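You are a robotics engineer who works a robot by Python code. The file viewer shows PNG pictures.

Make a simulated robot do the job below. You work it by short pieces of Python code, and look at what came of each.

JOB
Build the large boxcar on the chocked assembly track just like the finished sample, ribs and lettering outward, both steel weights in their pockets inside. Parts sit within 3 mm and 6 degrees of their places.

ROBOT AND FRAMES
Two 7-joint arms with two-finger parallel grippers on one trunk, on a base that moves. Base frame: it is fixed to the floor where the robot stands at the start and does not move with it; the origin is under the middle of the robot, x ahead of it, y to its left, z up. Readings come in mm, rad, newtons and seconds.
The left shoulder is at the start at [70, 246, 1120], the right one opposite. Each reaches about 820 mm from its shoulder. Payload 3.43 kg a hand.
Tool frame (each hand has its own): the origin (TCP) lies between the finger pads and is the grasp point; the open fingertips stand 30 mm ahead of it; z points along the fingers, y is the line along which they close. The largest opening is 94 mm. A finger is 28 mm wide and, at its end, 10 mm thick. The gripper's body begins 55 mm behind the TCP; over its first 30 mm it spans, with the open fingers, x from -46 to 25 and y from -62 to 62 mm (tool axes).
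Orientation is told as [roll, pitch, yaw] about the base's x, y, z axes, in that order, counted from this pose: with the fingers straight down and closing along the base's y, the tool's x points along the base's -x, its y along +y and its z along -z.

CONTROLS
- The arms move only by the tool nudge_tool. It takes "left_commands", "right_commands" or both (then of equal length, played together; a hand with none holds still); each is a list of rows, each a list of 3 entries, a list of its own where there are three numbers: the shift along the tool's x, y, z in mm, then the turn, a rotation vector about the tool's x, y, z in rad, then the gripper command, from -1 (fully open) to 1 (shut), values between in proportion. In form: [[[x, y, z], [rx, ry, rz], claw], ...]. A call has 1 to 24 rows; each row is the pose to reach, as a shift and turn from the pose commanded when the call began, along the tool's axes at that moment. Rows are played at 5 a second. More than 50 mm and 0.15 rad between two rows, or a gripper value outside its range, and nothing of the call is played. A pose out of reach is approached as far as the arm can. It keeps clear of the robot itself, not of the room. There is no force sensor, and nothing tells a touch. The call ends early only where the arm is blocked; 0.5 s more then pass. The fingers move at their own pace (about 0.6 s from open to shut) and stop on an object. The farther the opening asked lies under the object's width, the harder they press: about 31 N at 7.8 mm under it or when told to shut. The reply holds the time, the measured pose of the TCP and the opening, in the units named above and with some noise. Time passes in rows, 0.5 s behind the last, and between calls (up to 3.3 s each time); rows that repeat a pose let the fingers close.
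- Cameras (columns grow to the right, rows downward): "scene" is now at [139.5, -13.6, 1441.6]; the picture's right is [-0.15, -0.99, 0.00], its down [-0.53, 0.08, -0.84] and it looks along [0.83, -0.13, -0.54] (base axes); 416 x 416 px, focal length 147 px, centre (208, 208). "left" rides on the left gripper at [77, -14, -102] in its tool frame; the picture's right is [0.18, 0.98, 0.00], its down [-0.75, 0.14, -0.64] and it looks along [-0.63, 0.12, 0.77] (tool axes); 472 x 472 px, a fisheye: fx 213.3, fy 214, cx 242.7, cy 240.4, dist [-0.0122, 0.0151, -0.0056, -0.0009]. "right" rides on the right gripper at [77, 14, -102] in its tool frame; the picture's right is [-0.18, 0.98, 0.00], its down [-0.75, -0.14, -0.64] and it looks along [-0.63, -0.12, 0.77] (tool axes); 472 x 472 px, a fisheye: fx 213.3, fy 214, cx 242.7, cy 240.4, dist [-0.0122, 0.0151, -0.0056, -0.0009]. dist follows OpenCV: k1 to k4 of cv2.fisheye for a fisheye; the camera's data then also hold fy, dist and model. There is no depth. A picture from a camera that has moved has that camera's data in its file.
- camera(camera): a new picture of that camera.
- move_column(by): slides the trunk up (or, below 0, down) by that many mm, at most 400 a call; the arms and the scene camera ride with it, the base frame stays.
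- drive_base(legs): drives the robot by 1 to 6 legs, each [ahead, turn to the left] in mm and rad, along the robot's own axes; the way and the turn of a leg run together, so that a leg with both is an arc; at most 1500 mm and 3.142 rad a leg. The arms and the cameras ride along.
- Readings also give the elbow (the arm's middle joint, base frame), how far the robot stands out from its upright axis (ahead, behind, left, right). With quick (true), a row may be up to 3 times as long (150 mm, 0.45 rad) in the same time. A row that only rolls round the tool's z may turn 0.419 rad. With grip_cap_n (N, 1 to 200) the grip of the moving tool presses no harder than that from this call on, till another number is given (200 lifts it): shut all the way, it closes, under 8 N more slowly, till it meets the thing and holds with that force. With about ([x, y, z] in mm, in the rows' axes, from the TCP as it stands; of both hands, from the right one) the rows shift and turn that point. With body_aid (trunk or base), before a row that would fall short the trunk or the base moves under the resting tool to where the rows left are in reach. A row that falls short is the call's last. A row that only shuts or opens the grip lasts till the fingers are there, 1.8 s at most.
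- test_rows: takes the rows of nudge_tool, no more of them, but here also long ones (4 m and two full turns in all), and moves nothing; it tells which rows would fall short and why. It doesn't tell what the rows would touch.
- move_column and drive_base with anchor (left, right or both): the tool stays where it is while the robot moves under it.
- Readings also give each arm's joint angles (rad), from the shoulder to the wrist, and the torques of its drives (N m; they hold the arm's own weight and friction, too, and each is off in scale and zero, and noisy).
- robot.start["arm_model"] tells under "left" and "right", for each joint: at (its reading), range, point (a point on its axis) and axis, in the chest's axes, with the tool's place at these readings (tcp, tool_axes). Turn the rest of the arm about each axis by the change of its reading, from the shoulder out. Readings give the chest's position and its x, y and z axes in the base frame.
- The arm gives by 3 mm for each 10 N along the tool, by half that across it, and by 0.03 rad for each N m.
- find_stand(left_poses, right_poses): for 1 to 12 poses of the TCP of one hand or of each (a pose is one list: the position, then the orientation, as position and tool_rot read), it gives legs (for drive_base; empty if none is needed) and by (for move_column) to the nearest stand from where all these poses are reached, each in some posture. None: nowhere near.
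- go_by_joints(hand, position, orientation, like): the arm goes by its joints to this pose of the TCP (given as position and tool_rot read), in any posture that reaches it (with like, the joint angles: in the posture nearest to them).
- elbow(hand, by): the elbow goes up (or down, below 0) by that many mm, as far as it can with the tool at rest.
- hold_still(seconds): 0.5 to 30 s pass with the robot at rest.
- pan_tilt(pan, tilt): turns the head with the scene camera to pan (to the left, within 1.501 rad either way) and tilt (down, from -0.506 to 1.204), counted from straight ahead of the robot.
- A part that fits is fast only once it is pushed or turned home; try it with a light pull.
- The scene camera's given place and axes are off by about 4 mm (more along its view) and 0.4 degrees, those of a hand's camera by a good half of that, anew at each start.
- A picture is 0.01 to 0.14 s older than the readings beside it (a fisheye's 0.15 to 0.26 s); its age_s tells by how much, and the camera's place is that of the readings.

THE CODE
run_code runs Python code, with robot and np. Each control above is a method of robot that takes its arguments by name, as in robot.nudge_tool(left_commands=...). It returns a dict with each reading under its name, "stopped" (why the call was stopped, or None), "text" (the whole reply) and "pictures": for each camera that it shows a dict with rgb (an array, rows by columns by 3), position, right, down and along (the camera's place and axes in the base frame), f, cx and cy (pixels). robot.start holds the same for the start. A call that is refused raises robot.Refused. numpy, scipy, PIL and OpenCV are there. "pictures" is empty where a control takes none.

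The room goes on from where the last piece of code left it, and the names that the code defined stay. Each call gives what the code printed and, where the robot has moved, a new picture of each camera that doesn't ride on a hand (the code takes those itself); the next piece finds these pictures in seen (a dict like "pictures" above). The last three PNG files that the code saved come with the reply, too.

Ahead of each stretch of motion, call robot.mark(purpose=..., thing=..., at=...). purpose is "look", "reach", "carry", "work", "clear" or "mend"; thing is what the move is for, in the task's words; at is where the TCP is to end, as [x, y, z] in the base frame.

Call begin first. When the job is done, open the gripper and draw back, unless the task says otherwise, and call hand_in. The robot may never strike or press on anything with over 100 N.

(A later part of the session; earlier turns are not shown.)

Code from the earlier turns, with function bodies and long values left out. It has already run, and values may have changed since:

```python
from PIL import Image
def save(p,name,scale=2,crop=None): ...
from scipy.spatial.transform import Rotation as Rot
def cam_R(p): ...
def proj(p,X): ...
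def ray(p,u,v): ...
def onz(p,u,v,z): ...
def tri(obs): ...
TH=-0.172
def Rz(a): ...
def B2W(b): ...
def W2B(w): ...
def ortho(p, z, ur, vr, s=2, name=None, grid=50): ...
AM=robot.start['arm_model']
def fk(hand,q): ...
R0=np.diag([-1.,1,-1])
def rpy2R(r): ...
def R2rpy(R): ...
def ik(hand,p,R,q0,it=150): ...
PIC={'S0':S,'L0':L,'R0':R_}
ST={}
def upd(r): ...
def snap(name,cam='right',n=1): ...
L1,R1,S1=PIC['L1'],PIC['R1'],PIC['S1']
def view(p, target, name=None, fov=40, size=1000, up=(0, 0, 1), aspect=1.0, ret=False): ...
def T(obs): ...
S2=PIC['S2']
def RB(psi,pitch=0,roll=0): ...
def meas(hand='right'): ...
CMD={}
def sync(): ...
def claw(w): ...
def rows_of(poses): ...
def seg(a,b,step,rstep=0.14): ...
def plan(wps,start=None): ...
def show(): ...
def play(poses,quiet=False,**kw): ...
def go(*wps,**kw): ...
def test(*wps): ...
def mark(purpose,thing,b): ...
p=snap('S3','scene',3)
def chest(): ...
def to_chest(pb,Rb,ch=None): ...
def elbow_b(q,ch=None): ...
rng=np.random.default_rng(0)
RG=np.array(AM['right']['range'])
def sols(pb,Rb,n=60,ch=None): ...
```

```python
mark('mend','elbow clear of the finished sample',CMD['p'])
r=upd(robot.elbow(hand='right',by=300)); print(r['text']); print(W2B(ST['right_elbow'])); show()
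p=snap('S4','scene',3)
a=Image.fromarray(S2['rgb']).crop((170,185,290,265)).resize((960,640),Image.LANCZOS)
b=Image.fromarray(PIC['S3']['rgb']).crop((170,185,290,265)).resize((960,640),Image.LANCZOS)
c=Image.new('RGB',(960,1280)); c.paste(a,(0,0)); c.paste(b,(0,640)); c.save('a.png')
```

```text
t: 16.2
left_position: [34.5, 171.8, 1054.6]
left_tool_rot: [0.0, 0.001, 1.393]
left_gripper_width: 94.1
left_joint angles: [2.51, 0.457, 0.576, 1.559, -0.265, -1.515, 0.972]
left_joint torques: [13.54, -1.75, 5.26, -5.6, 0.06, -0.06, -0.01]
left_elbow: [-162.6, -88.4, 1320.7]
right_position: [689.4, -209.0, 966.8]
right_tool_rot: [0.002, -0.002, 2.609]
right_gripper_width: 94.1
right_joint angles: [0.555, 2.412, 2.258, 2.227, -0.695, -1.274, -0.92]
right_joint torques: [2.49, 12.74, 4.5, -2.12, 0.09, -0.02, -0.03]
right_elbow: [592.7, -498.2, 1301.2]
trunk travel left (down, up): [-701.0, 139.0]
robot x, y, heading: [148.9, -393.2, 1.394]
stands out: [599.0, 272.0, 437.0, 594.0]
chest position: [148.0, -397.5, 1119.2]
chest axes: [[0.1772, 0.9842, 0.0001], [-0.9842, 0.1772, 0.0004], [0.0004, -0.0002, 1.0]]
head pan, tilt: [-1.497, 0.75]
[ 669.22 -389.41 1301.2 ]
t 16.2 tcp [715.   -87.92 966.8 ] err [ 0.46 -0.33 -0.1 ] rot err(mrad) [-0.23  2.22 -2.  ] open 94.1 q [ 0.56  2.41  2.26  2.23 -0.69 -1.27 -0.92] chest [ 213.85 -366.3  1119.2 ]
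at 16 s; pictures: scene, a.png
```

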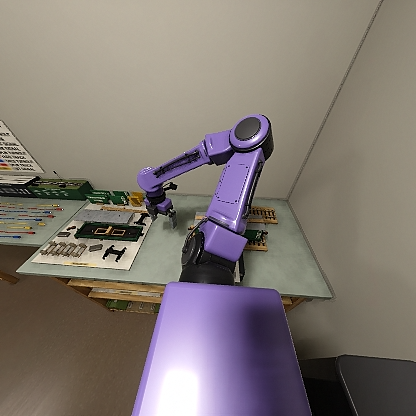

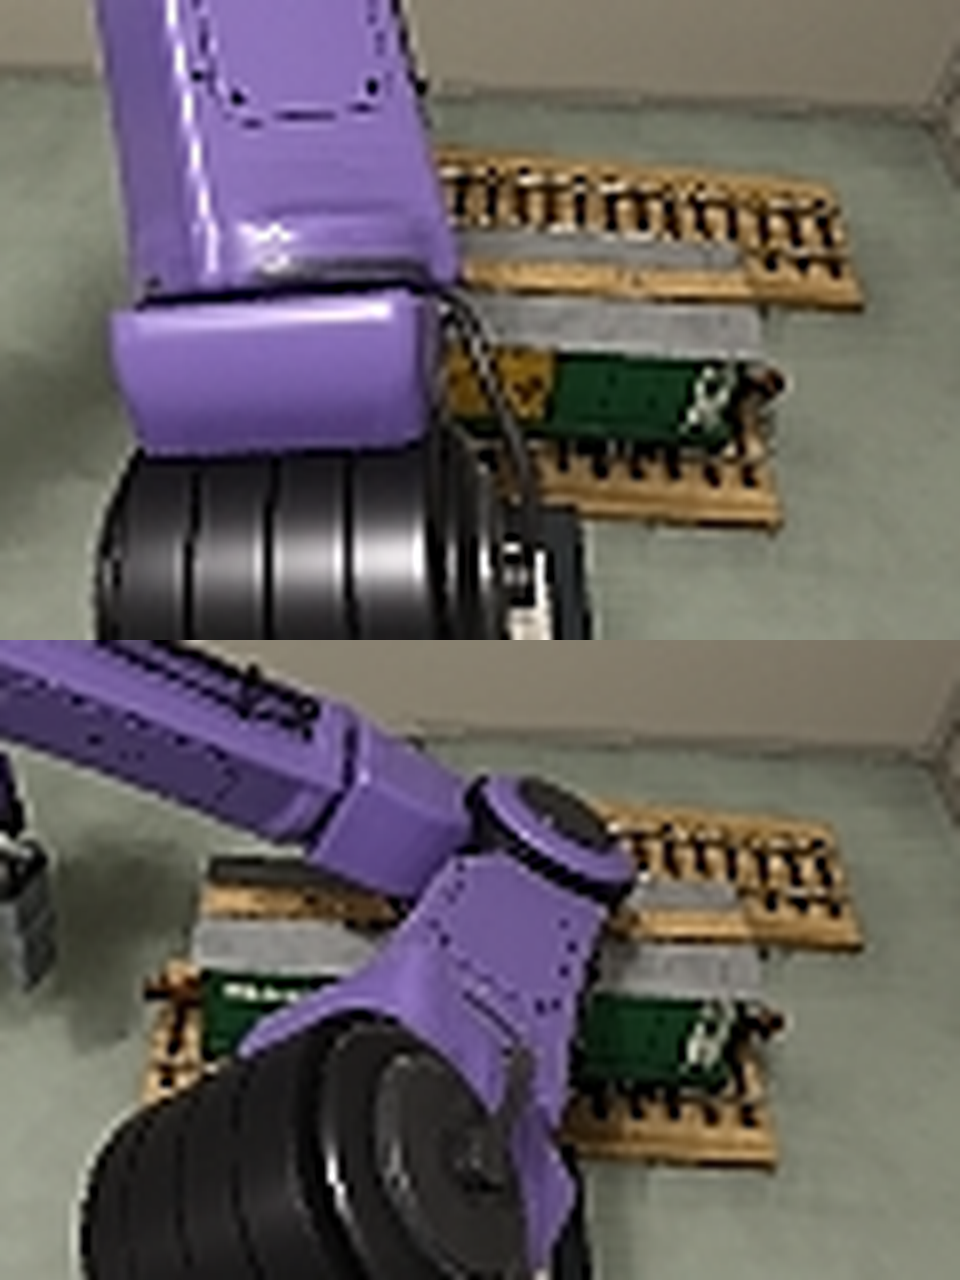

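```python
def sim(poses,q0=None,ch=None,start=None,verbose=True):
    q=np.array(ST['right_joint angles'] if q0 is None else q0,float); out=[]
    cur=start or (CMD['p'],CMD['R'],0)
    for ps in poses:
        for p,R,_ in seg(cur,ps,15,.05):
            pc,Rc=to_chest(p,R,ch); q,e1,e2=ik('right',pc,Rc,q,30)
        cur=ps; out.append(np.r_[q,elbow_b(q,ch),e1,np.minimum(q-RG[:,0],RG[:,1]-q).min()])
    out=np.array(out)
    if verbose: print('sim end q',out[-1,:7],'elbow',out[-1,7:10],'min elbow z %.0f max err %.1f min margin %.2f'%(out[:,9].min(),out[:,10].max(),out[:,11].min()))
    return out
st=(np.array([437.55,-5.8,1096.9]),RB(1.568),-1)
o=sim(plan([([640,-60,1040],RB(2.3),None),([770,-110,910],RB(np.pi),None)],st),[2.958,0.904,0.625,2.206,-0.29,-1.749,1.405],start=st); print(o)
o=sim(plan([([880,-150,980],RB(np.pi),None),([905,-370,965],RB(np.pi),None),([900,-570,965],RB(np.pi),None)])); print(o)
```

```text
sim end q [ 2.51  2.37  1.05  2.11 -0.77 -2.83 -0.52] elbow [ 679.4  -399.83  956.68] min elbow z 957 max err 0.0 min margin 0.03
[[   2.94    1.11    0.65    2.25   -0.34   -1.93    1.38  712.67 -247.11 1255.41    0.02    0.03]
 [   2.94    1.32    0.66    2.29   -0.35   -2.14    1.36  736.43 -258.25 1202.95    0.01    0.03]
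 [   2.94    1.52    0.68    2.31   -0.29   -2.4     1.36  748.85 -270.15 1147.61    0.02    0.03]
 [   2.91    1.7     0.73    2.31   -0.14   -2.73    1.42  750.24 -282.33 1096.25    0.      0.05]
 [   2.56    1.79    1.08    2.3    -0.11   -2.83    1.26  748.59 -309.39 1079.28    0.03    0.03]
 [   2.34    1.88    1.28    2.28   -0.17   -2.83    1.    744.97 -336.57 1071.25    0.01    0.03]
 [   2.34    1.96    1.25    2.28   -0.24   -2.83    0.79  738.94 -352.97 1054.71    0.01    0.03]
 [   2.35    2.04    1.22    2.27   -0.33   -2.83    0.58  731.33 -367.36 1038.28    0.01    0.03]
 [   2.36    2.11    1.18    2.25   -0.41   -2.83    0.37  722.44 -379.42 1021.92    0.01    0.03]
 [   2.39    2.18    1.15    2.23   -0.5    -2.83    0.15  712.56 -388.91 1005.6     0.01    0.03]
 [   2.42    2.25    1.11    2.19   -0.59   -2.83   -0.07  701.96 -395.6   989.3     0.01    0.03]
 [   2.46    2.31    1.08    2.15   -0.68   -2.83   -0.29  690.85 -399.31  972.99    0.01    0.03]
 [   2.51    2.37    1.05    2.11   -0.77   -2.83   -0.52  679.4  -399.83  956.68    0.01    0.03]]
sim end q [ 2.02  2.54  2.    1.49 -0.8  -2.83 -1.82] elbow [ 646.32 -504.96 1033.61] min elbow z 1025 max err 147.0 min margin 0.03
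[[   0.62    2.41    2.16    2.13   -0.68   -1.33   -1.12  672.52 -401.47 1289.65    0.      0.16]
 [   0.68    2.39    2.08    2.02   -0.67   -1.39   -1.31  676.65 -410.21 1278.56    0.      0.18]
 [   0.73    2.36    2.02    1.89   -0.66   -1.45   -1.49  682.8  -414.6  1266.48    0.      0.21]
 [   0.78    2.32    1.97    1.75   -0.65   -1.52   -1.67  690.9  -414.71 1253.37    0.      0.25]
 [   0.85    2.41    1.87    1.78   -0.66   -1.5    -1.76  674.68 -440.44 1255.37    0.      0.16]
 [   0.91    2.49    1.78    1.8    -0.67   -1.49   -1.85  658.17 -463.66 1254.05    0.      0.08]
 [   1.01    2.54    1.7     1.8    -0.7    -1.54   -1.92  648.52 -484.86 1239.31   11.21    0.03]
 [   1.24    2.54    1.65    1.78   -0.78   -1.72   -1.9   648.48 -507.79 1192.3    37.88    0.03]
 [   1.57    2.54    1.67    1.75   -0.86   -2.05   -1.81  648.33 -520.26 1121.98   62.23    0.03]
 [   2.03    2.54    1.79    1.71   -0.75   -2.75   -1.48  647.93 -500.76 1027.31   65.03    0.03]
 [   2.04    2.54    1.85    1.68   -0.71   -2.83   -1.5   647.6  -500.08 1025.16   91.75    0.03]
 [   2.03    2.54    1.9     1.64   -0.73   -2.83   -1.6   647.25 -502.03 1028.74  117.66    0.03]
 [   2.02    2.54    1.94    1.58   -0.75   -2.83   -1.7   646.84 -503.66 1031.64  137.66    0.03]
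 [   2.02    2.54    2.      1.49   -0.8    -2.83   -1.82  646.32 -504.96 1033.61  147.03    0.03]]
at 16 s; pictures: none, as the robot has not moved
```

```python
def family(pb,Rb,q0=None,ch=None,n=60):
    "postures along the elbow circle, continuous with q0"
    pc,Rc=to_chest(pb,Rb,ch); q,e1,e2=ik('right',pc,Rc,ST['right_joint angles'] if q0 is None else q0)
    out=[]
    for sg in(1,-1):
        qq=q.copy(); prev=None
        for i in range(n):
            pp,RR,pts,axs=fk('right',qq); J=np.vstack([np.cross(axs,pp-pts).T/300,axs.T]); nv=np.linalg.svd(J)[2][-1]
            nv=nv*np.sign(nv[0])*sg if prev is None else nv*np.sign(nv@prev); prev=nv
            q2=qq+.06*nv
            if np.minimum(q2-RG[:,0],RG[:,1]-q2).min()<.035: break
            qq,e1,e2=ik('right',pc,Rc,q2,20)
            if e1>1: break
            out.append(np.r_[qq,elbow_b(qq,ch),np.minimum(qq-RG[:,0],RG[:,1]-qq).min()])
    out=np.array(out); return out[np.argsort(out[:,0])]
def jpath(q1,q0=None,n=8):
    q0=np.array(ST['right_joint angles'] if q0 is None else q0); c,A=chest()
    for s in np.linspace(0,1,n+1):
        q=q0+(q1-q0)*s; p,R,_,_=fk('right',q); print(W2B(c+A@p),'tilt %.0f'%np.degrees(np.arccos(min(1,-(A@R)[2,2]))),'elbow',elbow_b(q))
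F=family([900,-220,1020],RB(np.pi),[0.3,2.3,1.6,1.7,-.4,-1.2,-2]); print(F[::3])
for i in(np.argmin(abs(F[:,0]-.0)),np.argmin(abs(F[:,0]+.3))):
    q1=F[i,:7]; jpath(q1)
    st=(np.array([900,-220,1020.]),RB(np.pi),-1)
    print(sim(plan([([905,-370,965],RB(np.pi),None),([900,-570,965],RB(np.pi),None)],st),q1,start=st))
```

```text
[[   0.65    2.53    1.9     1.71   -0.45   -1.47   -1.96  649.91 -425.34 1299.8     0.04]
 [   0.76    2.49    1.91    1.71   -0.51   -1.56   -1.87  656.57 -440.36 1280.43    0.07]
 [   0.88    2.46    1.91    1.71   -0.57   -1.65   -1.79  663.14 -452.88 1259.39    0.1 ]
 [   0.99    2.43    1.91    1.71   -0.62   -1.75   -1.71  669.46 -462.67 1237.18    0.13]
 [   1.11    2.4     1.9     1.71   -0.65   -1.85   -1.63  675.42 -469.64 1214.33    0.16]
 [   1.23    2.37    1.89    1.71   -0.68   -1.96   -1.56  680.9  -473.81 1191.38    0.19]
 [   1.34    2.35    1.87    1.71   -0.69   -2.07   -1.48  685.84 -475.36 1168.82    0.22]
 [   1.46    2.32    1.85    1.71   -0.7    -2.18   -1.41  690.17 -474.54 1147.13    0.24]
 [   1.57    2.3     1.82    1.71   -0.7    -2.29   -1.33  693.88 -471.69 1126.73    0.26]
 [   1.68    2.29    1.8     1.71   -0.68   -2.41   -1.25  696.97 -467.27 1108.02    0.28]
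 [   1.78    2.27    1.77    1.71   -0.65   -2.53   -1.16  699.44 -461.79 1091.37    0.29]
 [   1.86    2.26    1.75    1.71   -0.61   -2.64   -1.07  701.33 -455.88 1077.17    0.22]
 [   1.94    2.25    1.72    1.71   -0.55   -2.76   -0.98  702.69 -450.25 1065.75    0.1 ]]
[714.32 -88.47 965.74] tilt 0 elbow [ 670.15 -388.94 1299.45]
[740.99 -97.02 971.33] tilt 0 elbow [ 667.85 -393.33 1299.84]
[ 767.07 -108.    977.28] tilt 0 elbow [ 665.5  -397.77 1300.13]
[ 792.34 -121.34  983.59] tilt 1 elbow [ 663.07 -402.26 1300.32]
[ 816.62 -136.95  990.24] tilt 1 elbow [ 660.58 -406.81 1300.42]
[ 839.7  -154.75  997.22] tilt 1 elbow [ 658.02 -411.39 1300.41]
[ 861.4  -174.61 1004.52] tilt 0 elbow [ 655.39 -416.01 1300.31]
[ 881.57 -196.4  1012.13] tilt 0 elbow [ 652.69 -420.66 1300.11]
[ 900.03 -219.99 1020.02] tilt 0 elbow [ 649.91 -425.34 1299.8 ]
sim end q [ 2.02  2.54  2.    1.49 -0.8  -2.83 -1.82] elbow [ 646.32 -504.96 1033.61] min elbow z 1021 max err 147.0 min margin 0.03
[[   0.82    2.54    1.81    1.74   -0.55   -1.52   -1.96  648.22 -456.02 1275.7     7.5     0.03]
 [   1.08    2.54    1.73    1.75   -0.68   -1.67   -1.9   648.35 -491.79 1228.07   18.      0.03]
 [   1.39    2.54    1.69    1.75   -0.8    -1.91   -1.81  648.32 -516.12 1162.08   34.25    0.03]
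 [   1.78    2.54    1.71    1.74   -0.87   -2.31   -1.67  648.23 -516.46 1077.74   51.41    0.03]
 [   2.06    2.54    1.8     1.71   -0.71   -2.83   -1.41  647.9  -497.76 1020.9    62.34    0.03]
 [   2.04    2.54    1.85    1.68   -0.71   -2.83   -1.5   647.6  -500.08 1025.16   91.75    0.03]
 [   2.03    2.54    1.9     1.64   -0.73   -2.83   -1.6   647.25 -502.03 1028.74  117.66    0.03]
 [   2.02    2.54    1.94    1.58   -0.75   -2.83   -1.7   646.84 -503.66 1031.64  137.66    0.03]
 [   2.02    2.54    2.      1.49   -0.8    -2.83   -1.82  646.32 -504.96 1033.61  147.03    0.03]]
[714.32 -88.47 965.74] tilt 0 elbow [ 670.15 -388.94 1299.45]
[740.99 -97.02 971.33] tilt 0 elbow [ 667.85 -393.33 1299.84]
[ 767.07 -108.    977.28] tilt 0 elbow [ 665.5  -397.77 1300.13]
[ 792.34 -121.34  983.59] tilt 1 elbow [ 663.07 -402.26 1300.32]
[ 816.62 -136.95  990.24] tilt 1 elbow [ 660.58 -406.81 1300.42]
[ 839.7  -154.75  997.22] tilt 1 elbow [ 658.02 -411.39 1300.41]
[ 861.4  -174.61 1004.52] tilt 0 elbow [ 655.39 -416.01 1300.31]
[ 881.57 -196.4  1012.13] tilt 0 elbow [ 652.69 -420.66 1300.11]
[ 900.03 -219.99 1020.02] tilt 0 elbow [ 649.91 -425.34 1299.8 ]
sim end q [ 2.02  2.54  2.    1.49 -0.8  -2.83 -1.82] elbow [ 646.32 -504.96 1033.61] min elbow z 1021 max err 147.0 min margin 0.03
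[[   0.82    2.54    1.81    1.74   -0.55   -1.52   -1.96  648.22 -456.02 1275.7     7.5     0.03]
 [   1.08    2.54    1.73    1.75   -0.68   -1.67   -1.9   648.35 -491.79 1228.07   18.      0.03]
 [   1.39    2.54    1.69    1.75   -0.8    -1.91   -1.81  648.32 -516.12 1162.08   34.25    0.03]
 [   1.78    2.54    1.71    1.74   -0.87   -2.31   -1.67  648.23 -516.46 1077.74   51.41    0.03]
 [   2.06    2.54    1.8     1.71   -0.71   -2.83   -1.41  647.9  -497.76 1020.9    62.34    0.03]
 [   2.04    2.54    1.85    1.68   -0.71   -2.83   -1.5   647.6  -500.08 1025.16   91.75    0.03]
 [   2.03    2.54    1.9     1.64   -0.73   -2.83   -1.6   647.25 -502.03 1028.74  117.66    0.03]
 [   2.02    2.54    1.94    1.58   -0.75   -2.83   -1.7   646.84 -503.66 1031.64  137.66    0.03]
 [   2.02    2.54    2.      1.49   -0.8    -2.83   -1.82  646.32 -504.96 1033.61  147.03    0.03]]
at 16 s; pictures: none, as the robot has not moved
```

```python
c,A=chest()
for dz in(80,130):
    ch=(c+[0,0,dz],A); st=(CMD['p']+[0,0,dz],CMD['R'],-1)
    for zz in(965,930):
        o=sim(plan([([890,-150,zz+10],RB(np.pi),None),([905,-370,zz],RB(np.pi),None),([900,-570,zz],RB(np.pi),None)],st),start=st,ch=ch)
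        print(o[[4,7,9,11,-1]])
    F=family([905,-370,940],RB(np.pi),[0.2,2.2,1.3,1.6,-.1,-1.,-2.5],ch=ch); print(F[::4])
```

```text
sim end q [ 0.92  2.54  0.97  1.4  -0.36 -1.1  -2.97] elbow [ 644.48 -487.   1322.19] min elbow z 1309 max err 43.8 min margin 0.03
[[   0.77    2.19    1.8     1.71   -0.8    -1.29   -1.75  711.85 -395.81 1308.59    0.      0.37]
 [   0.92    2.45    1.51    1.78   -0.79   -1.21   -2.06  667.08 -462.54 1321.47    0.      0.12]
 [   0.92    2.54    1.36    1.72   -0.72   -1.14   -2.34  648.19 -478.85 1328.67   11.91    0.03]
 [   0.66    2.54    1.16    1.64   -0.31   -0.93   -2.85  646.96 -444.12 1368.28    4.46    0.03]
 [   0.92    2.54    0.97    1.4    -0.36   -1.1    -2.97  644.48 -487.   1322.19   43.81    0.03]]
sim end q [ 1.01  2.54  0.93  1.37 -0.43 -1.06 -2.97] elbow [ 643.78 -498.77 1303.1 ] min elbow z 1298 max err 29.5 min margin 0.03
[[   0.76    2.14    1.74    1.69   -0.85   -1.19   -1.78  719.83 -385.86 1297.89    0.      0.43]
 [   0.89    2.38    1.44    1.76   -0.83   -1.08   -2.1   679.94 -449.82 1315.37    0.      0.18]
 [   1.      2.51    1.28    1.7    -0.81   -1.09   -2.32  653.19 -486.23 1309.36    0.      0.06]
 [   0.88    2.54    1.13    1.62   -0.57   -0.96   -2.69  646.4  -478.47 1331.75    3.4     0.03]
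 [   1.01    2.54    0.93    1.37   -0.43   -1.06   -2.97  643.78 -498.77 1303.1    29.47    0.03]]
[[   0.3     2.38    1.33    1.71   -0.02   -0.75   -2.95  680.09 -361.95 1379.22    0.05]
 [   0.44    2.41    1.32    1.71   -0.22   -0.79   -2.8   674.62 -390.15 1373.48    0.15]
 [   0.56    2.44    1.31    1.71   -0.38   -0.84   -2.67  669.59 -413.48 1365.49    0.13]
 [   0.69    2.46    1.3     1.71   -0.53   -0.9    -2.55  663.9  -437.37 1353.82    0.1 ]
 [   0.83    2.49    1.3     1.71   -0.66   -0.99   -2.43  657.52 -461.31 1337.81    0.07]
 [   0.97    2.52    1.3     1.71   -0.78   -1.1    -2.33  650.55 -484.28 1317.      0.04]]
sim end q [ 1.06  2.54  0.91  1.35 -0.47 -1.04 -2.97] elbow [ 643.44 -503.53 1343.99] min elbow z 1343 max err 23.7 min margin 0.03
[[   0.75    2.11    1.72    1.68   -0.86   -1.15   -1.79  723.29 -381.   1342.82    0.      0.45]
 [   0.88    2.35    1.41    1.74   -0.83   -1.03   -2.12  685.84 -443.58 1362.05    0.      0.21]
 [   0.99    2.48    1.25    1.69   -0.81   -1.03   -2.34  660.19 -480.46 1356.59    0.      0.09]
 [   0.97    2.54    1.11    1.61   -0.67   -0.98   -2.63  646.12 -489.84 1365.13    2.82    0.03]
 [   1.06    2.54    0.91    1.35   -0.47   -1.04   -2.97  643.44 -503.53 1343.99   23.7     0.03]]
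sim end q [ 1.16  2.54  0.86  1.3  -0.55 -1.01 -2.97] elbow [ 642.58 -513.59 1320.31] min elbow z 1320 max err 11.5 min margin 0.03
[[   0.7     2.12    1.75    1.78   -0.92   -1.08   -1.65  722.18 -376.64 1349.45    0.      0.44]
 [   0.8     2.2     1.45    1.71   -0.86   -0.94   -2.05  710.93 -407.71 1348.98    0.      0.36]
 [   0.91    2.33    1.25    1.69   -0.82   -0.9    -2.29  688.85 -446.38 1351.88    0.      0.23]
 [   1.03    2.45    1.1     1.61   -0.78   -0.92   -2.5   664.68 -482.35 1344.18    0.      0.12]
 [   1.16    2.54    0.86    1.3    -0.55   -1.01   -2.97  642.58 -513.59 1320.31   11.47    0.03]]
[[   0.37    2.26    1.27    1.66   -0.08   -0.65   -2.96  701.75 -365.77 1397.26    0.04]
 [   0.51    2.29    1.24    1.66   -0.28   -0.69   -2.8   696.37 -390.71 1392.31    0.2 ]
 [   0.63    2.32    1.22    1.66   -0.44   -0.74   -2.68  691.15 -411.67 1385.53    0.25]
 [   0.76    2.35    1.2     1.66   -0.59   -0.8    -2.56  684.93 -433.55 1375.55    0.21]
 [   0.89    2.39    1.19    1.66   -0.73   -0.88   -2.45  677.55 -455.97 1361.61    0.18]
 [   1.03    2.43    1.18    1.66   -0.85   -0.98   -2.35  668.99 -478.04 1343.07    0.13]
 [   1.18    2.48    1.19    1.66   -0.96   -1.1    -2.26  659.41 -498.41 1319.66    0.09]
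 [   1.33    2.53    1.2     1.66   -1.05   -1.24   -2.18  649.12 -515.5  1291.65    0.04]]
at 16 s; pictures: none, as the robot has not moved
```

```python
def safe_go(*wps,**kw):
    ps=plan(wps); o=sim(ps,verbose=False)
    if o[:,9].min()<1130 or o[:,10].max()>1 or o[:,11].min()<0.05:
        print('NOT PLAYED',o); return False
    return play(ps,**kw)
def rel_cmd():
    c,A=chest(); return A.T@(B2W(CMD['p'])-c),A.T@Rz(TH)@CMD['R']
def column(by):
    r=upd(robot.move_column(by=by)); 
    if r['stopped']: print(r['text'])
    sync()
mark('look','finished sample and assembly track',[905,-350,940])
column(100)
safe_go(([890,-150,985],RB(3.0),None),([905,-350,940],RB(3.05),None))
print(W2B(ST['right_elbow']))
p=snap('R4','right',3); save(p,'a.png',2)
view(p,B2W([800,-380,870]),'b.png',90,1100,aspect=.7)
ortho(p,812,(860,1070),(-720,-250),2.8,'c.png')
```

```text
t 20.7 tcp [ 905.01 -348.55  939.5 ] err [ 0.01  1.45 -0.5 ] rot err(mrad) [ 2.99 -0.28 -4.  ] open 94.1 q [ 1.02  2.46  1.29  1.7  -0.85 -1.08 -2.16] chest [ 214.7  -365.95 1220.9 ]
[ 666.23 -480.87 1323.5 ]
at 21 s; pictures: scene, a.png, b.png, c.png
```

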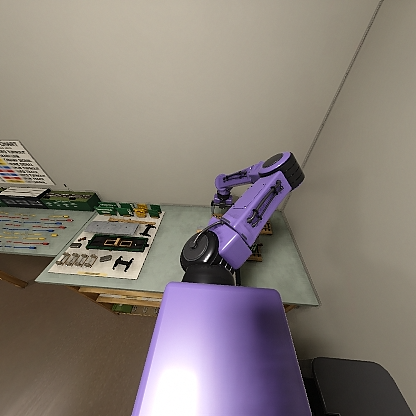

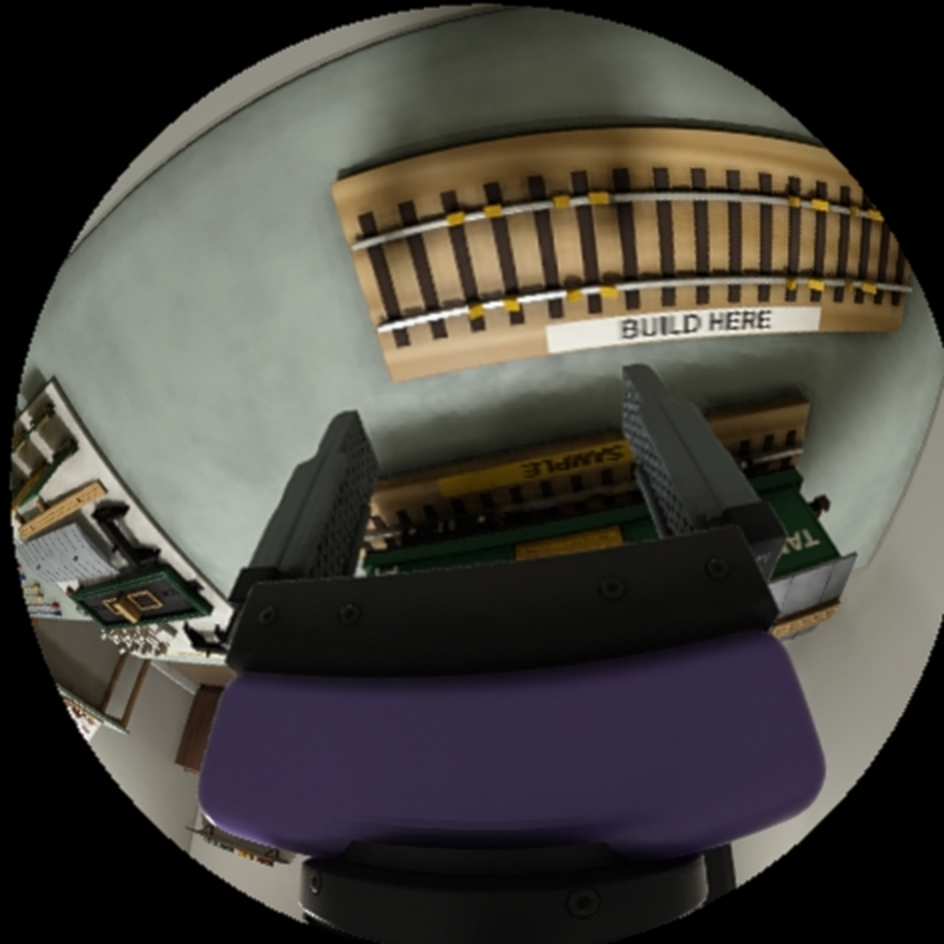

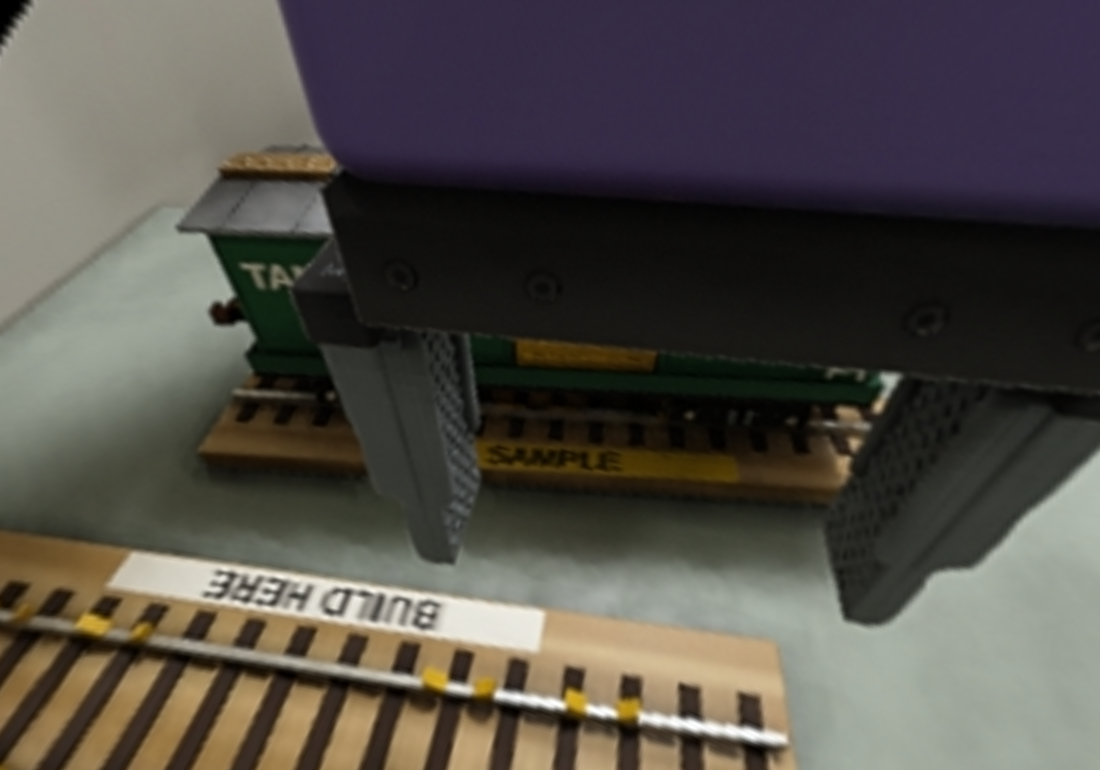

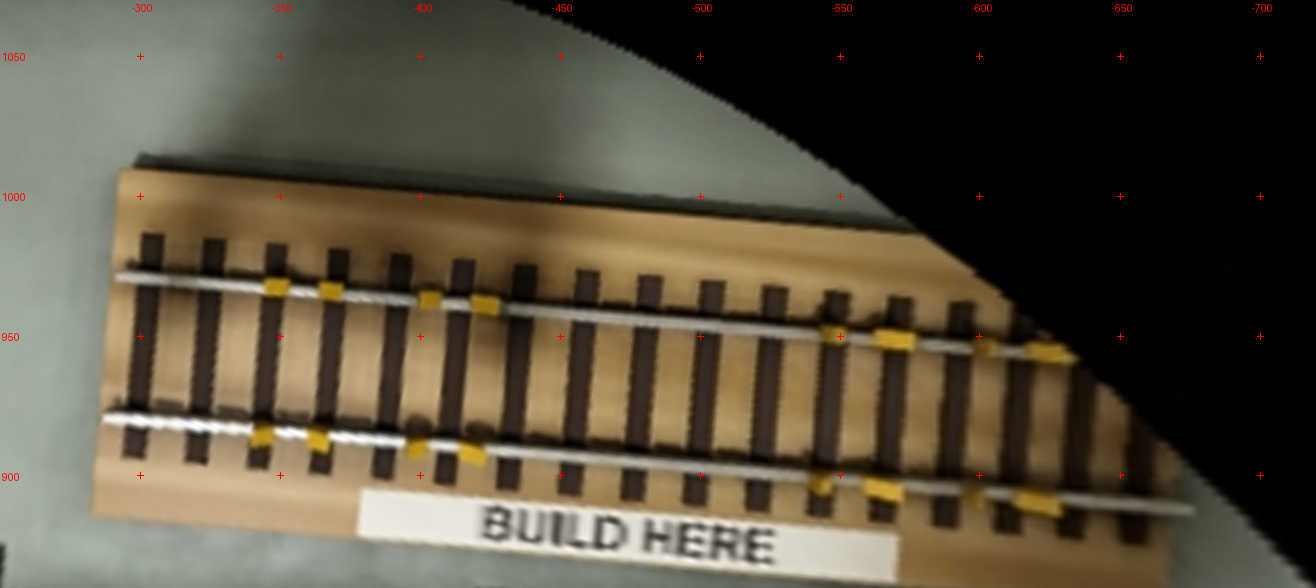

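```python
mark('look','assembly track chocks',[895,-540,915])
safe_go(([895,-540,915],RB(1.49),None))
print(W2B(ST['right_elbow']))
p=snap('R5','right',3); save(p,'a.png',2)
view(p,B2W([770,-520,870]),'b.png',70,1100,aspect=.8)
ortho(p,812,(830,1070),(-720,-250),2.8,'c.png')
```

```text
NOT PLAYED [[   1.01    2.48    1.25    1.7    -0.83   -1.05   -2.09  659.66 -482.91 1326.05    0.      0.08]
 [   1.      2.5     1.22    1.69   -0.81   -1.03   -2.02  656.54 -484.57 1328.93    0.      0.07]
 [   0.99    2.51    1.19    1.68   -0.78   -1.     -1.95  653.84 -485.97 1331.32    0.      0.06]
 [   0.98    2.52    1.16    1.66   -0.75   -0.98   -1.89  651.57 -487.16 1333.19    0.      0.05]
 [   0.97    2.52    1.13    1.64   -0.72   -0.96   -1.82  649.72 -488.22 1334.51    0.      0.04]
 [   0.97    2.53    1.1     1.62   -0.69   -0.95   -1.75  648.27 -489.2  1335.26    0.      0.04]
 [   0.97    2.53    1.06    1.6    -0.65   -0.93   -1.69  647.2  -490.14 1335.4     0.      0.03]
 [   0.97    2.53    1.03    1.57   -0.61   -0.92   -1.62  646.5  -491.1  1334.94    0.      0.03]
 [   0.97    2.53    0.99    1.54   -0.57   -0.91   -1.56  646.12 -492.1  1333.84    0.      0.03]
 [   0.97    2.53    0.95    1.51   -0.53   -0.91   -1.49  646.05 -493.17 1332.09    0.      0.03]
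 [   0.98    2.53    0.92    1.47   -0.49   -0.91   -1.42  646.25 -494.34 1329.68    0.      0.04]
 [   0.99    2.52    0.88    1.43   -0.44   -0.91   -1.35  646.68 -495.61 1326.58    0.      0.04]]
[ 666.23 -480.87 1323.5 ]
at 21 s; pictures: a.png, b.png, c.png
```

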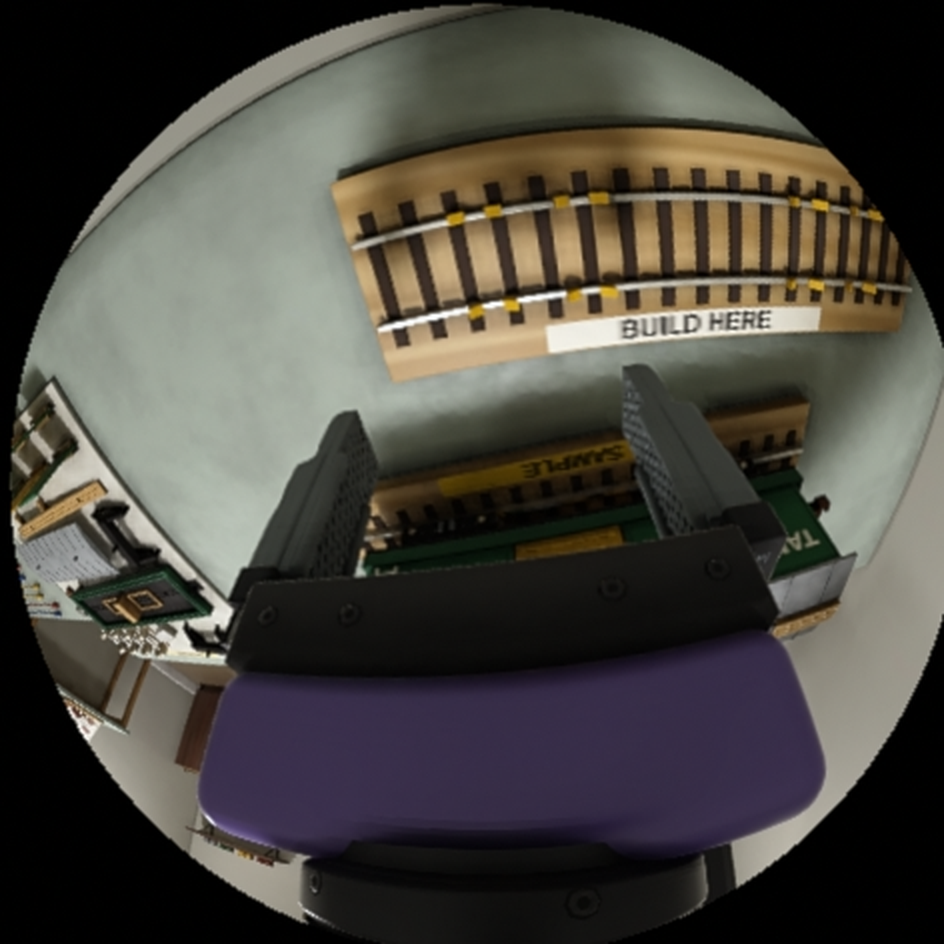

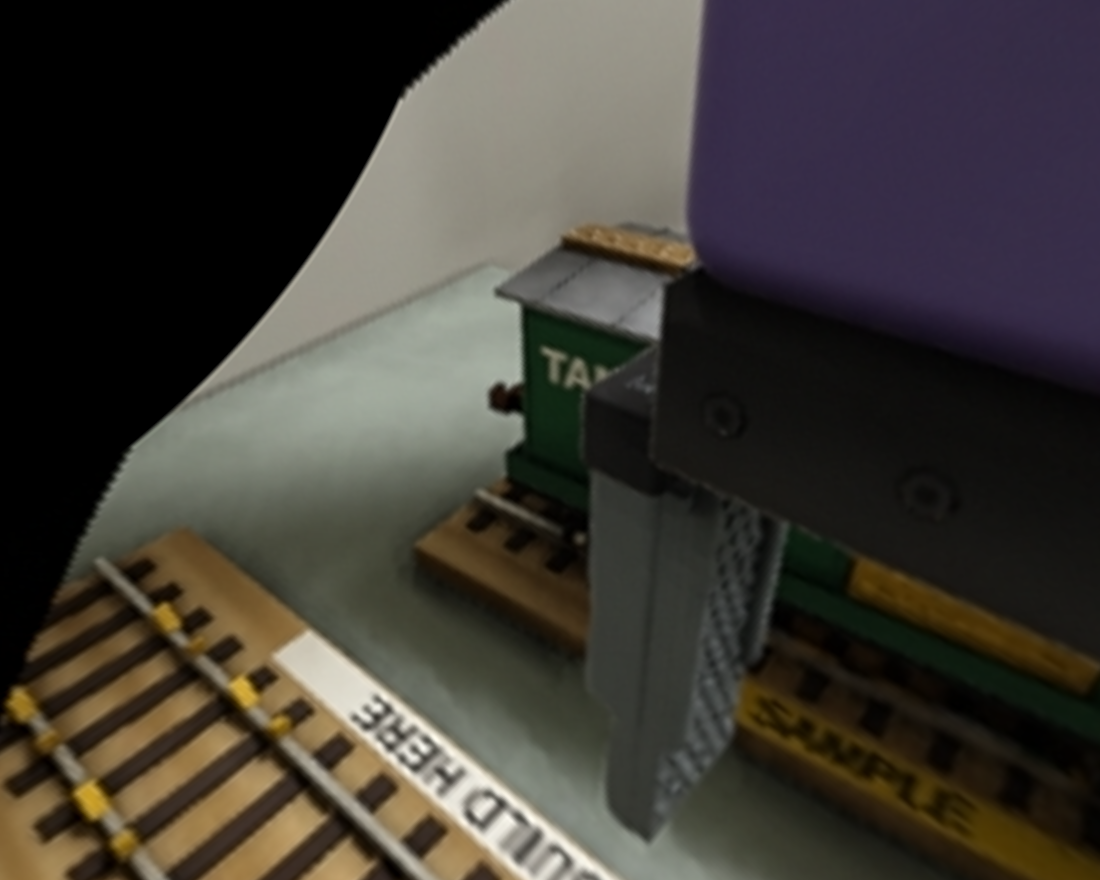

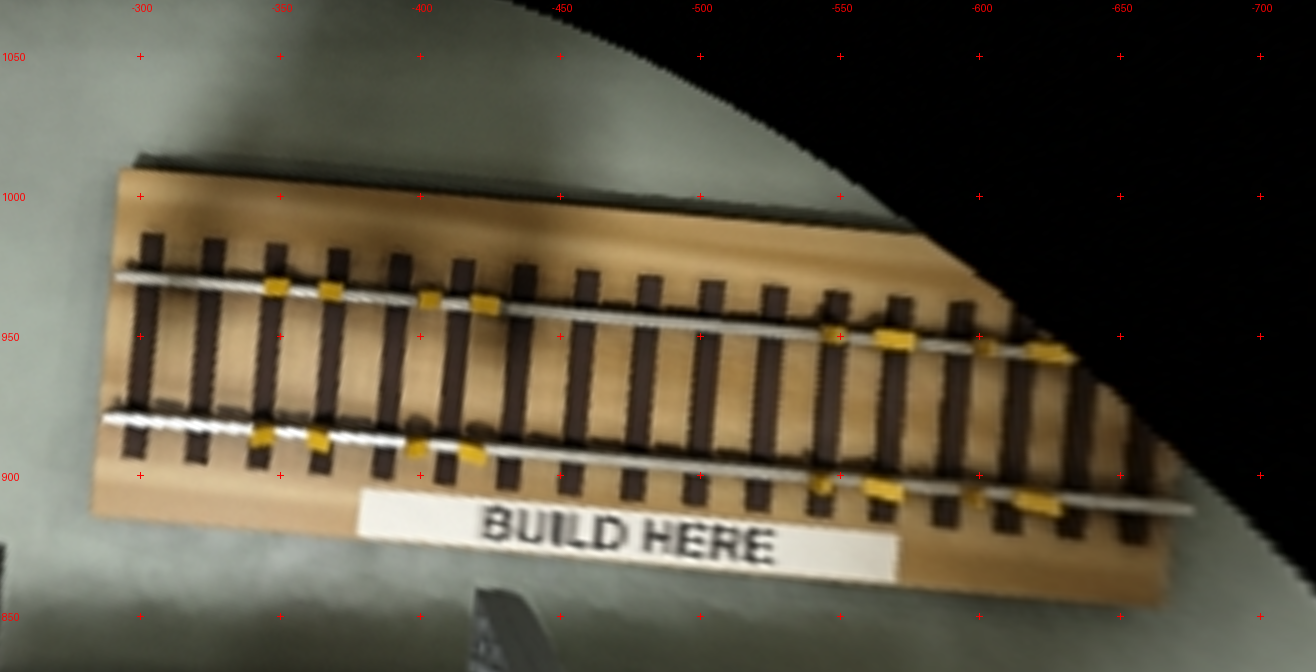

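```python
tp,tR=np.array([905,-540,925.]),RB(1.49)
F=family(tp,tR,[0.5,2.3,1,1.5,0,-.9,-1.8]); print(F[::4])
q1=F[np.argmin(abs(F[:,0]-.25)),:7]; jpath(q1)
def gj(pb,Rb,like):
    r=upd(robot.go_by_joints(hand='right',position=[float(x) for x in B2W(pb)],orientation=[float(x) for x in R2rpy(Rz(TH)@Rb)],like=[float(x) for x in like]))
    CMD['p'],CMD['R']=np.array(pb,float),Rb
    if r['stopped']: print(r['text']); sync()
    show()
```

```text
[[  -1.11    1.79    1.53    1.4     1.79   -1.39   -2.24  750.47 -268.28 1237.68    0.05]
 [  -0.92    1.8     1.4     1.4     1.72   -1.35   -2.25  750.2  -272.93 1247.17    0.23]
 [  -0.74    1.81    1.27    1.4     1.65   -1.31   -2.25  749.56 -278.34 1256.89    0.41]
 [  -0.56    1.83    1.14    1.4     1.57   -1.26   -2.26  748.45 -284.86 1267.17    0.59]
 [  -0.38    1.85    1.03    1.4     1.48   -1.2    -2.25  746.69 -292.95 1278.28    0.71]
 [  -0.2     1.89    0.93    1.4     1.37   -1.14   -2.24  743.98 -303.16 1290.32    0.68]
 [  -0.04    1.93    0.84    1.4     1.24   -1.08   -2.22  740.02 -315.97 1302.99    0.63]
 [   0.12    1.99    0.79    1.4     1.1    -1.02   -2.19  734.56 -331.4  1315.46    0.58]
 [   0.25    2.05    0.75    1.4     0.93   -0.95   -2.13  727.67 -348.88 1326.6     0.52]
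 [   0.37    2.11    0.74    1.4     0.75   -0.9    -2.06  719.6  -367.55 1335.53    0.45]
 [   0.48    2.17    0.74    1.4     0.57   -0.87   -1.97  710.67 -386.68 1341.87    0.39]
 [   0.58    2.24    0.75    1.4     0.39   -0.85   -1.87  701.08 -405.85 1345.56    0.33]
 [   0.67    2.3     0.77    1.4     0.21   -0.84   -1.76  690.91 -424.94 1346.65    0.27]
 [   0.78    2.37    0.81    1.4    -0.02   -0.85   -1.62  677.35 -448.73 1344.3     0.19]
 [   0.86    2.43    0.84    1.4    -0.19   -0.88   -1.5   665.73 -467.77 1339.2     0.13]
 [   0.96    2.49    0.88    1.4    -0.36   -0.93   -1.39  653.36 -486.74 1330.81    0.07]]
[ 906.44 -348.21  940.44] tilt 0 elbow [ 663.96 -480.53 1321.95]
[ 885.28 -360.54  923.18] tilt 7 elbow [ 674.15 -462.79 1331.15]
[ 869.63 -375.68  911.01] tilt 12 elbow [ 683.72 -444.69 1337.71]
[ 860.37 -393.71  902.93] tilt 16 elbow [ 692.65 -426.63 1341.64]
[ 857.8  -415.11  898.37] tilt 17 elbow [ 700.95 -408.97 1343.04]
[ 861.71 -440.41  897.38] tilt 15 elbow [ 708.6  -392.06 1342.04]
[ 871.5  -469.93  900.66] tilt 12 elbow [ 715.6  -376.23 1338.81]
[ 886.29 -503.45  909.4 ] tilt 7 elbow [ 721.96 -361.75 1333.58]
[ 905.07 -540.03  924.96] tilt 0 elbow [ 727.67 -348.88 1326.6 ]
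at 21 s; pictures: none, as the robot has not moved
```

```python
mark('look','assembly track chocks',[905,-540,915])
go(([905,-540,915],RB(1.49),None))
print(W2B(ST['right_elbow']))
p=snap('R5','right',3); save(p,'a.png',2)
view(p,B2W([770,-520,870]),'b.png',70,1100,aspect=.8)
ortho(p,812,(830,1070),(-720,-250),2.8,'c.png')
```

```text
t 23.7 tcp [ 902.82 -538.12  917.9 ] err [-2.18  1.88  2.9 ] rot err(mrad) [ 4.07  0.67 -1.  ] open 94.1 q [ 0.87  2.42  0.83  1.4  -0.19 -0.87 -1.51] chest [ 214.64 -366.17 1220.8 ]
[ 666.39 -470.69 1335.9 ]
at 24 s; pictures: scene, a.png, b.png, c.png
```

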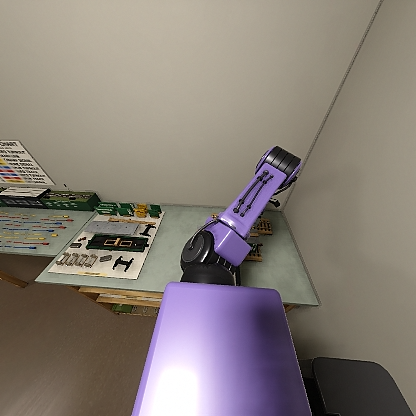

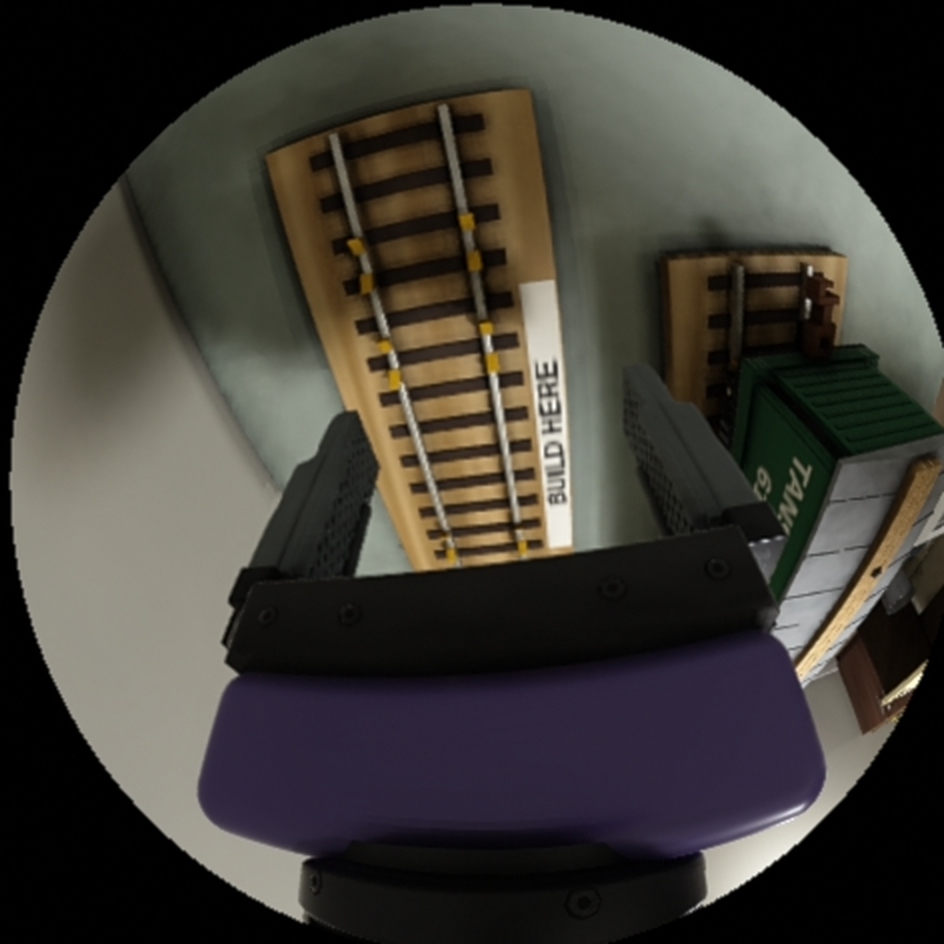

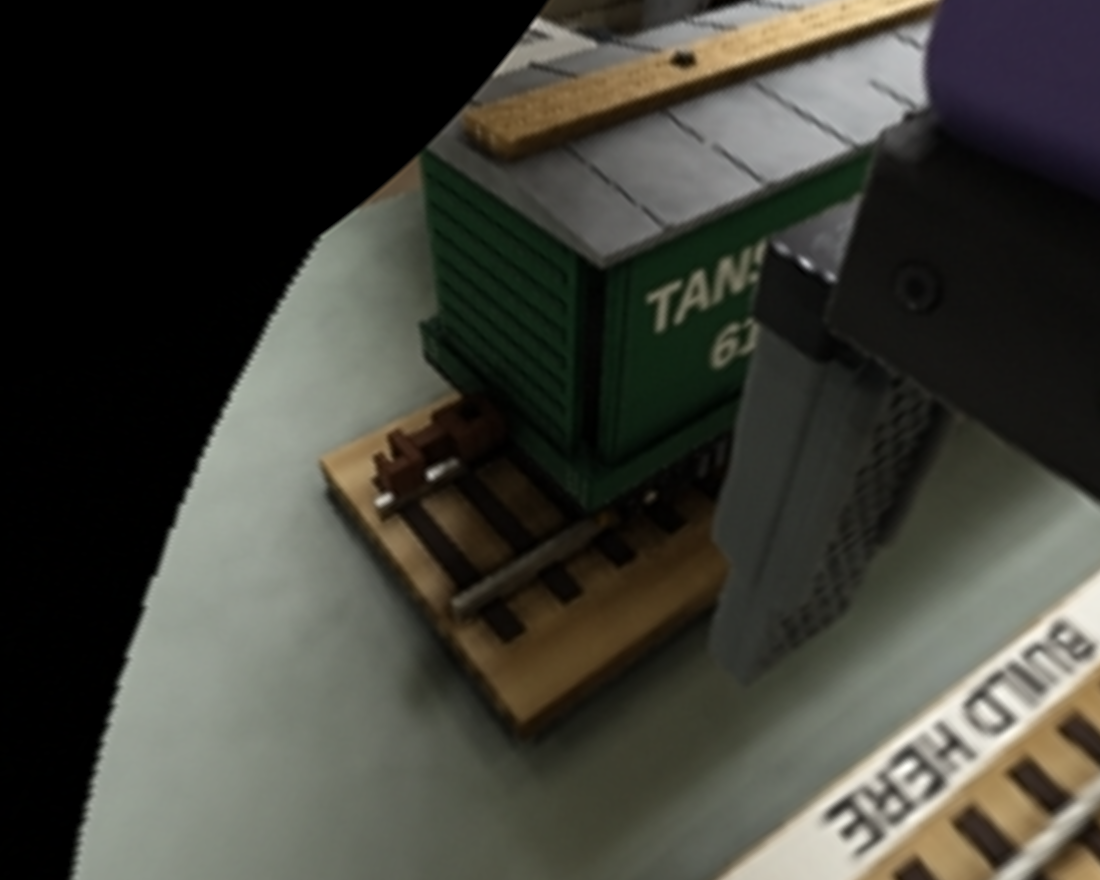

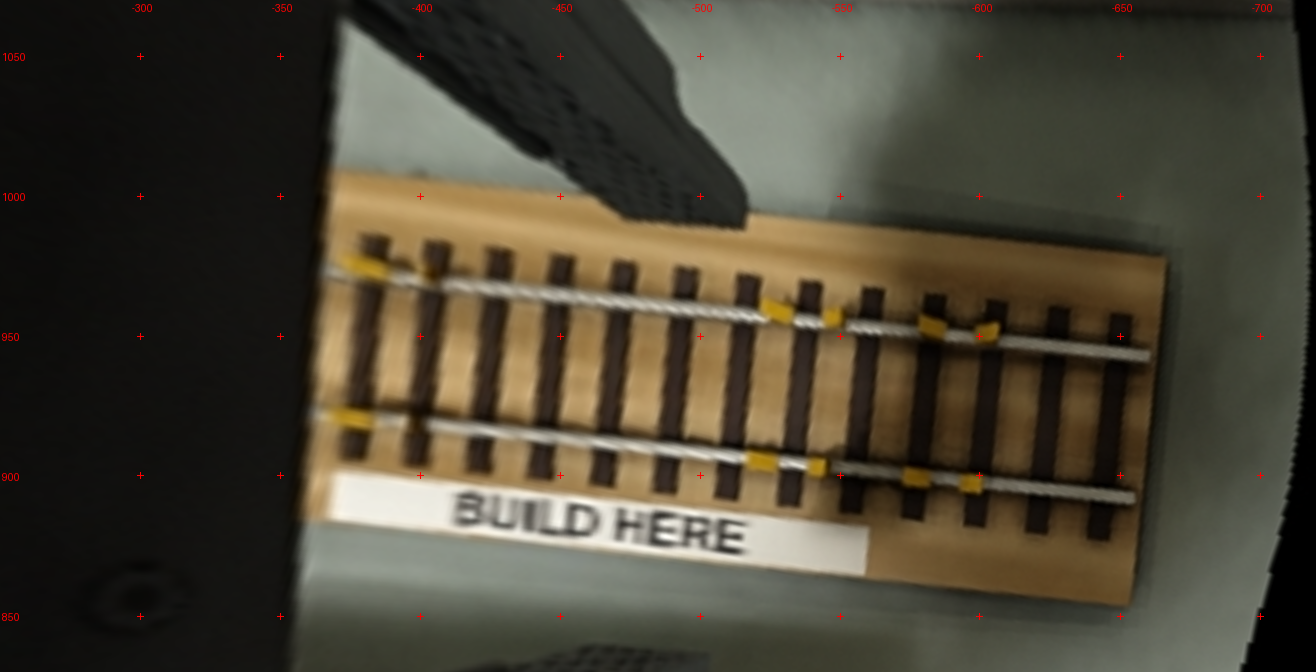

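```python
for i in range(5):
    upd(robot.hold_still(seconds=0.5)); p=snap('tmp')
    Rt=rpy2R(ST['right_tool_rot']); pt=np.array(ST['right_position'])
    print(W2B(pt),ST['right_tool_rot'],W2B(p['position']),'mount',Rt.T@(p['position']-pt),(cam_R(p)@Rt).ravel()*100, ST['chest position'])
print(W2B(PIC['R5']['position']))
```

```text
[ 902.82 -538.12  918.  ] [0.001, -0.003, 1.319] [ 883.81 -613.28 1019.  ] mount [  76.14   13.07 -101.22] [-18.57  98.25   0.35 -75.38 -14.02 -64.19 -63.02 -12.18  76.69] [148.7, -397.5, 1220.8]
[ 902.81 -538.02  918.  ] [0.001, -0.003, 1.319] [ 883.89 -613.17 1019.  ] mount [  76.11   12.97 -101.22] [-18.52  98.26   0.34 -75.39 -13.98 -64.19 -63.02 -12.14  76.69] [148.7, -397.5, 1220.8]
[ 902.81 -538.02  918.  ] [0.001, -0.003, 1.319] [ 883.89 -613.17 1019.1 ] mount [  76.11   12.97 -101.32] [-18.52  98.26   0.35 -75.39 -13.98 -64.19 -63.02 -12.15  76.69] [148.7, -397.5, 1220.8]
[ 902.81 -538.02  918.  ] [0.001, -0.003, 1.319] [ 883.89 -613.17 1019.1 ] mount [  76.11   12.97 -101.32] [-18.52  98.26   0.35 -75.39 -13.98 -64.19 -63.02 -12.15  76.69] [148.7, -397.5, 1220.8]
[ 902.81 -538.02  918.  ] [0.001, -0.003, 1.319] [ 883.89 -613.17 1019.1 ] mount [  76.11   12.97 -101.32] [-18.52  98.26   0.35 -75.39 -13.98 -64.19 -63.02 -12.16  76.69] [148.7, -397.5, 1220.8]
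[ 883.73 -613.4  1018.9 ]
at 26 s; pictures: scene
```

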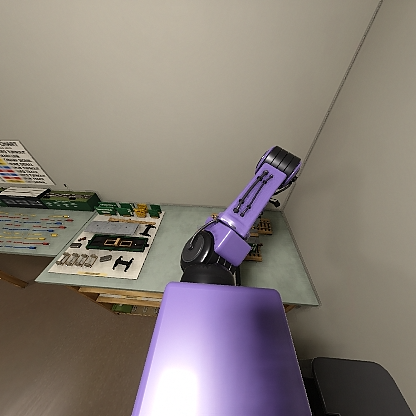

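```python
R4,R5,R3=PIC['R4'],PIC['R5'],PIC['R3']
def opx(p,z,ur,vr,s,x,y):
    return proj(p,B2W([ur[1]-y/s,vr[1]-x/s,z]))[0]
o=lambda p,x,y:(p,*opx(p,812,(830,1070),(-720,-250),2.8,x,y))
print('label corner',T([o(R4,899,537),o(R5,868,529)]))
print('label corner',T([o(R4,896,582),o(R5,864,575)]))
print('label corner',T([o(R4,361,488),o(R5,336,470)]))
print('label corner',T([o(R4,357,535),o(R5,329,519)]))
print('board corner',T([o(R4,1163,607),o(R5,1130,605)]))
print('rail end',T([o(R4,1192,510),o(R5,1135,497)]))
print('chock',T([o(R4,821,484),o(R5,762,461)]))
print('chock',T([o(R4,884,490),o(R5,818,466)]))
ortho(R4,818,(880,1000),(-450,-320),9,'a.png',10)
ortho(R5,818,(870,990),(-640,-510),9,'b.png',10)
```

```text
label corner (array([ 881.8, -562.7,  821.3]), [[-0.2, 0.4], [-0.7, -0.1]])
label corner (array([ 866.3, -561.4,  821.6]), [[-0.2, 0.6], [-0.9, -0.2]])
label corner (array([ 900.2, -379. ,  820.4]), [[0.1, -1.2], [0.9, 0.2]])
label corner (array([ 883.8, -377.4,  820.9]), [[0.0, -0.8], [0.6, 0.2]])
board corner (array([ 857. , -652.2,  821.8]), [[-0.4, 1.0], [-2.2, -0.2]])
rail end (array([ 893.3, -652.6,  828.7]), [[-0.4, 0.9], [-2.0, -0.1]])
chock (array([ 903.6, -529.9,  829.6]), [[-0.0, 0.0], [-0.1, -0.0]])
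chock (array([ 902. , -549. ,  831.5]), [[-0.1, 0.2], [-0.4, -0.1]])
at 26 s; pictures: a.png, b.png
```

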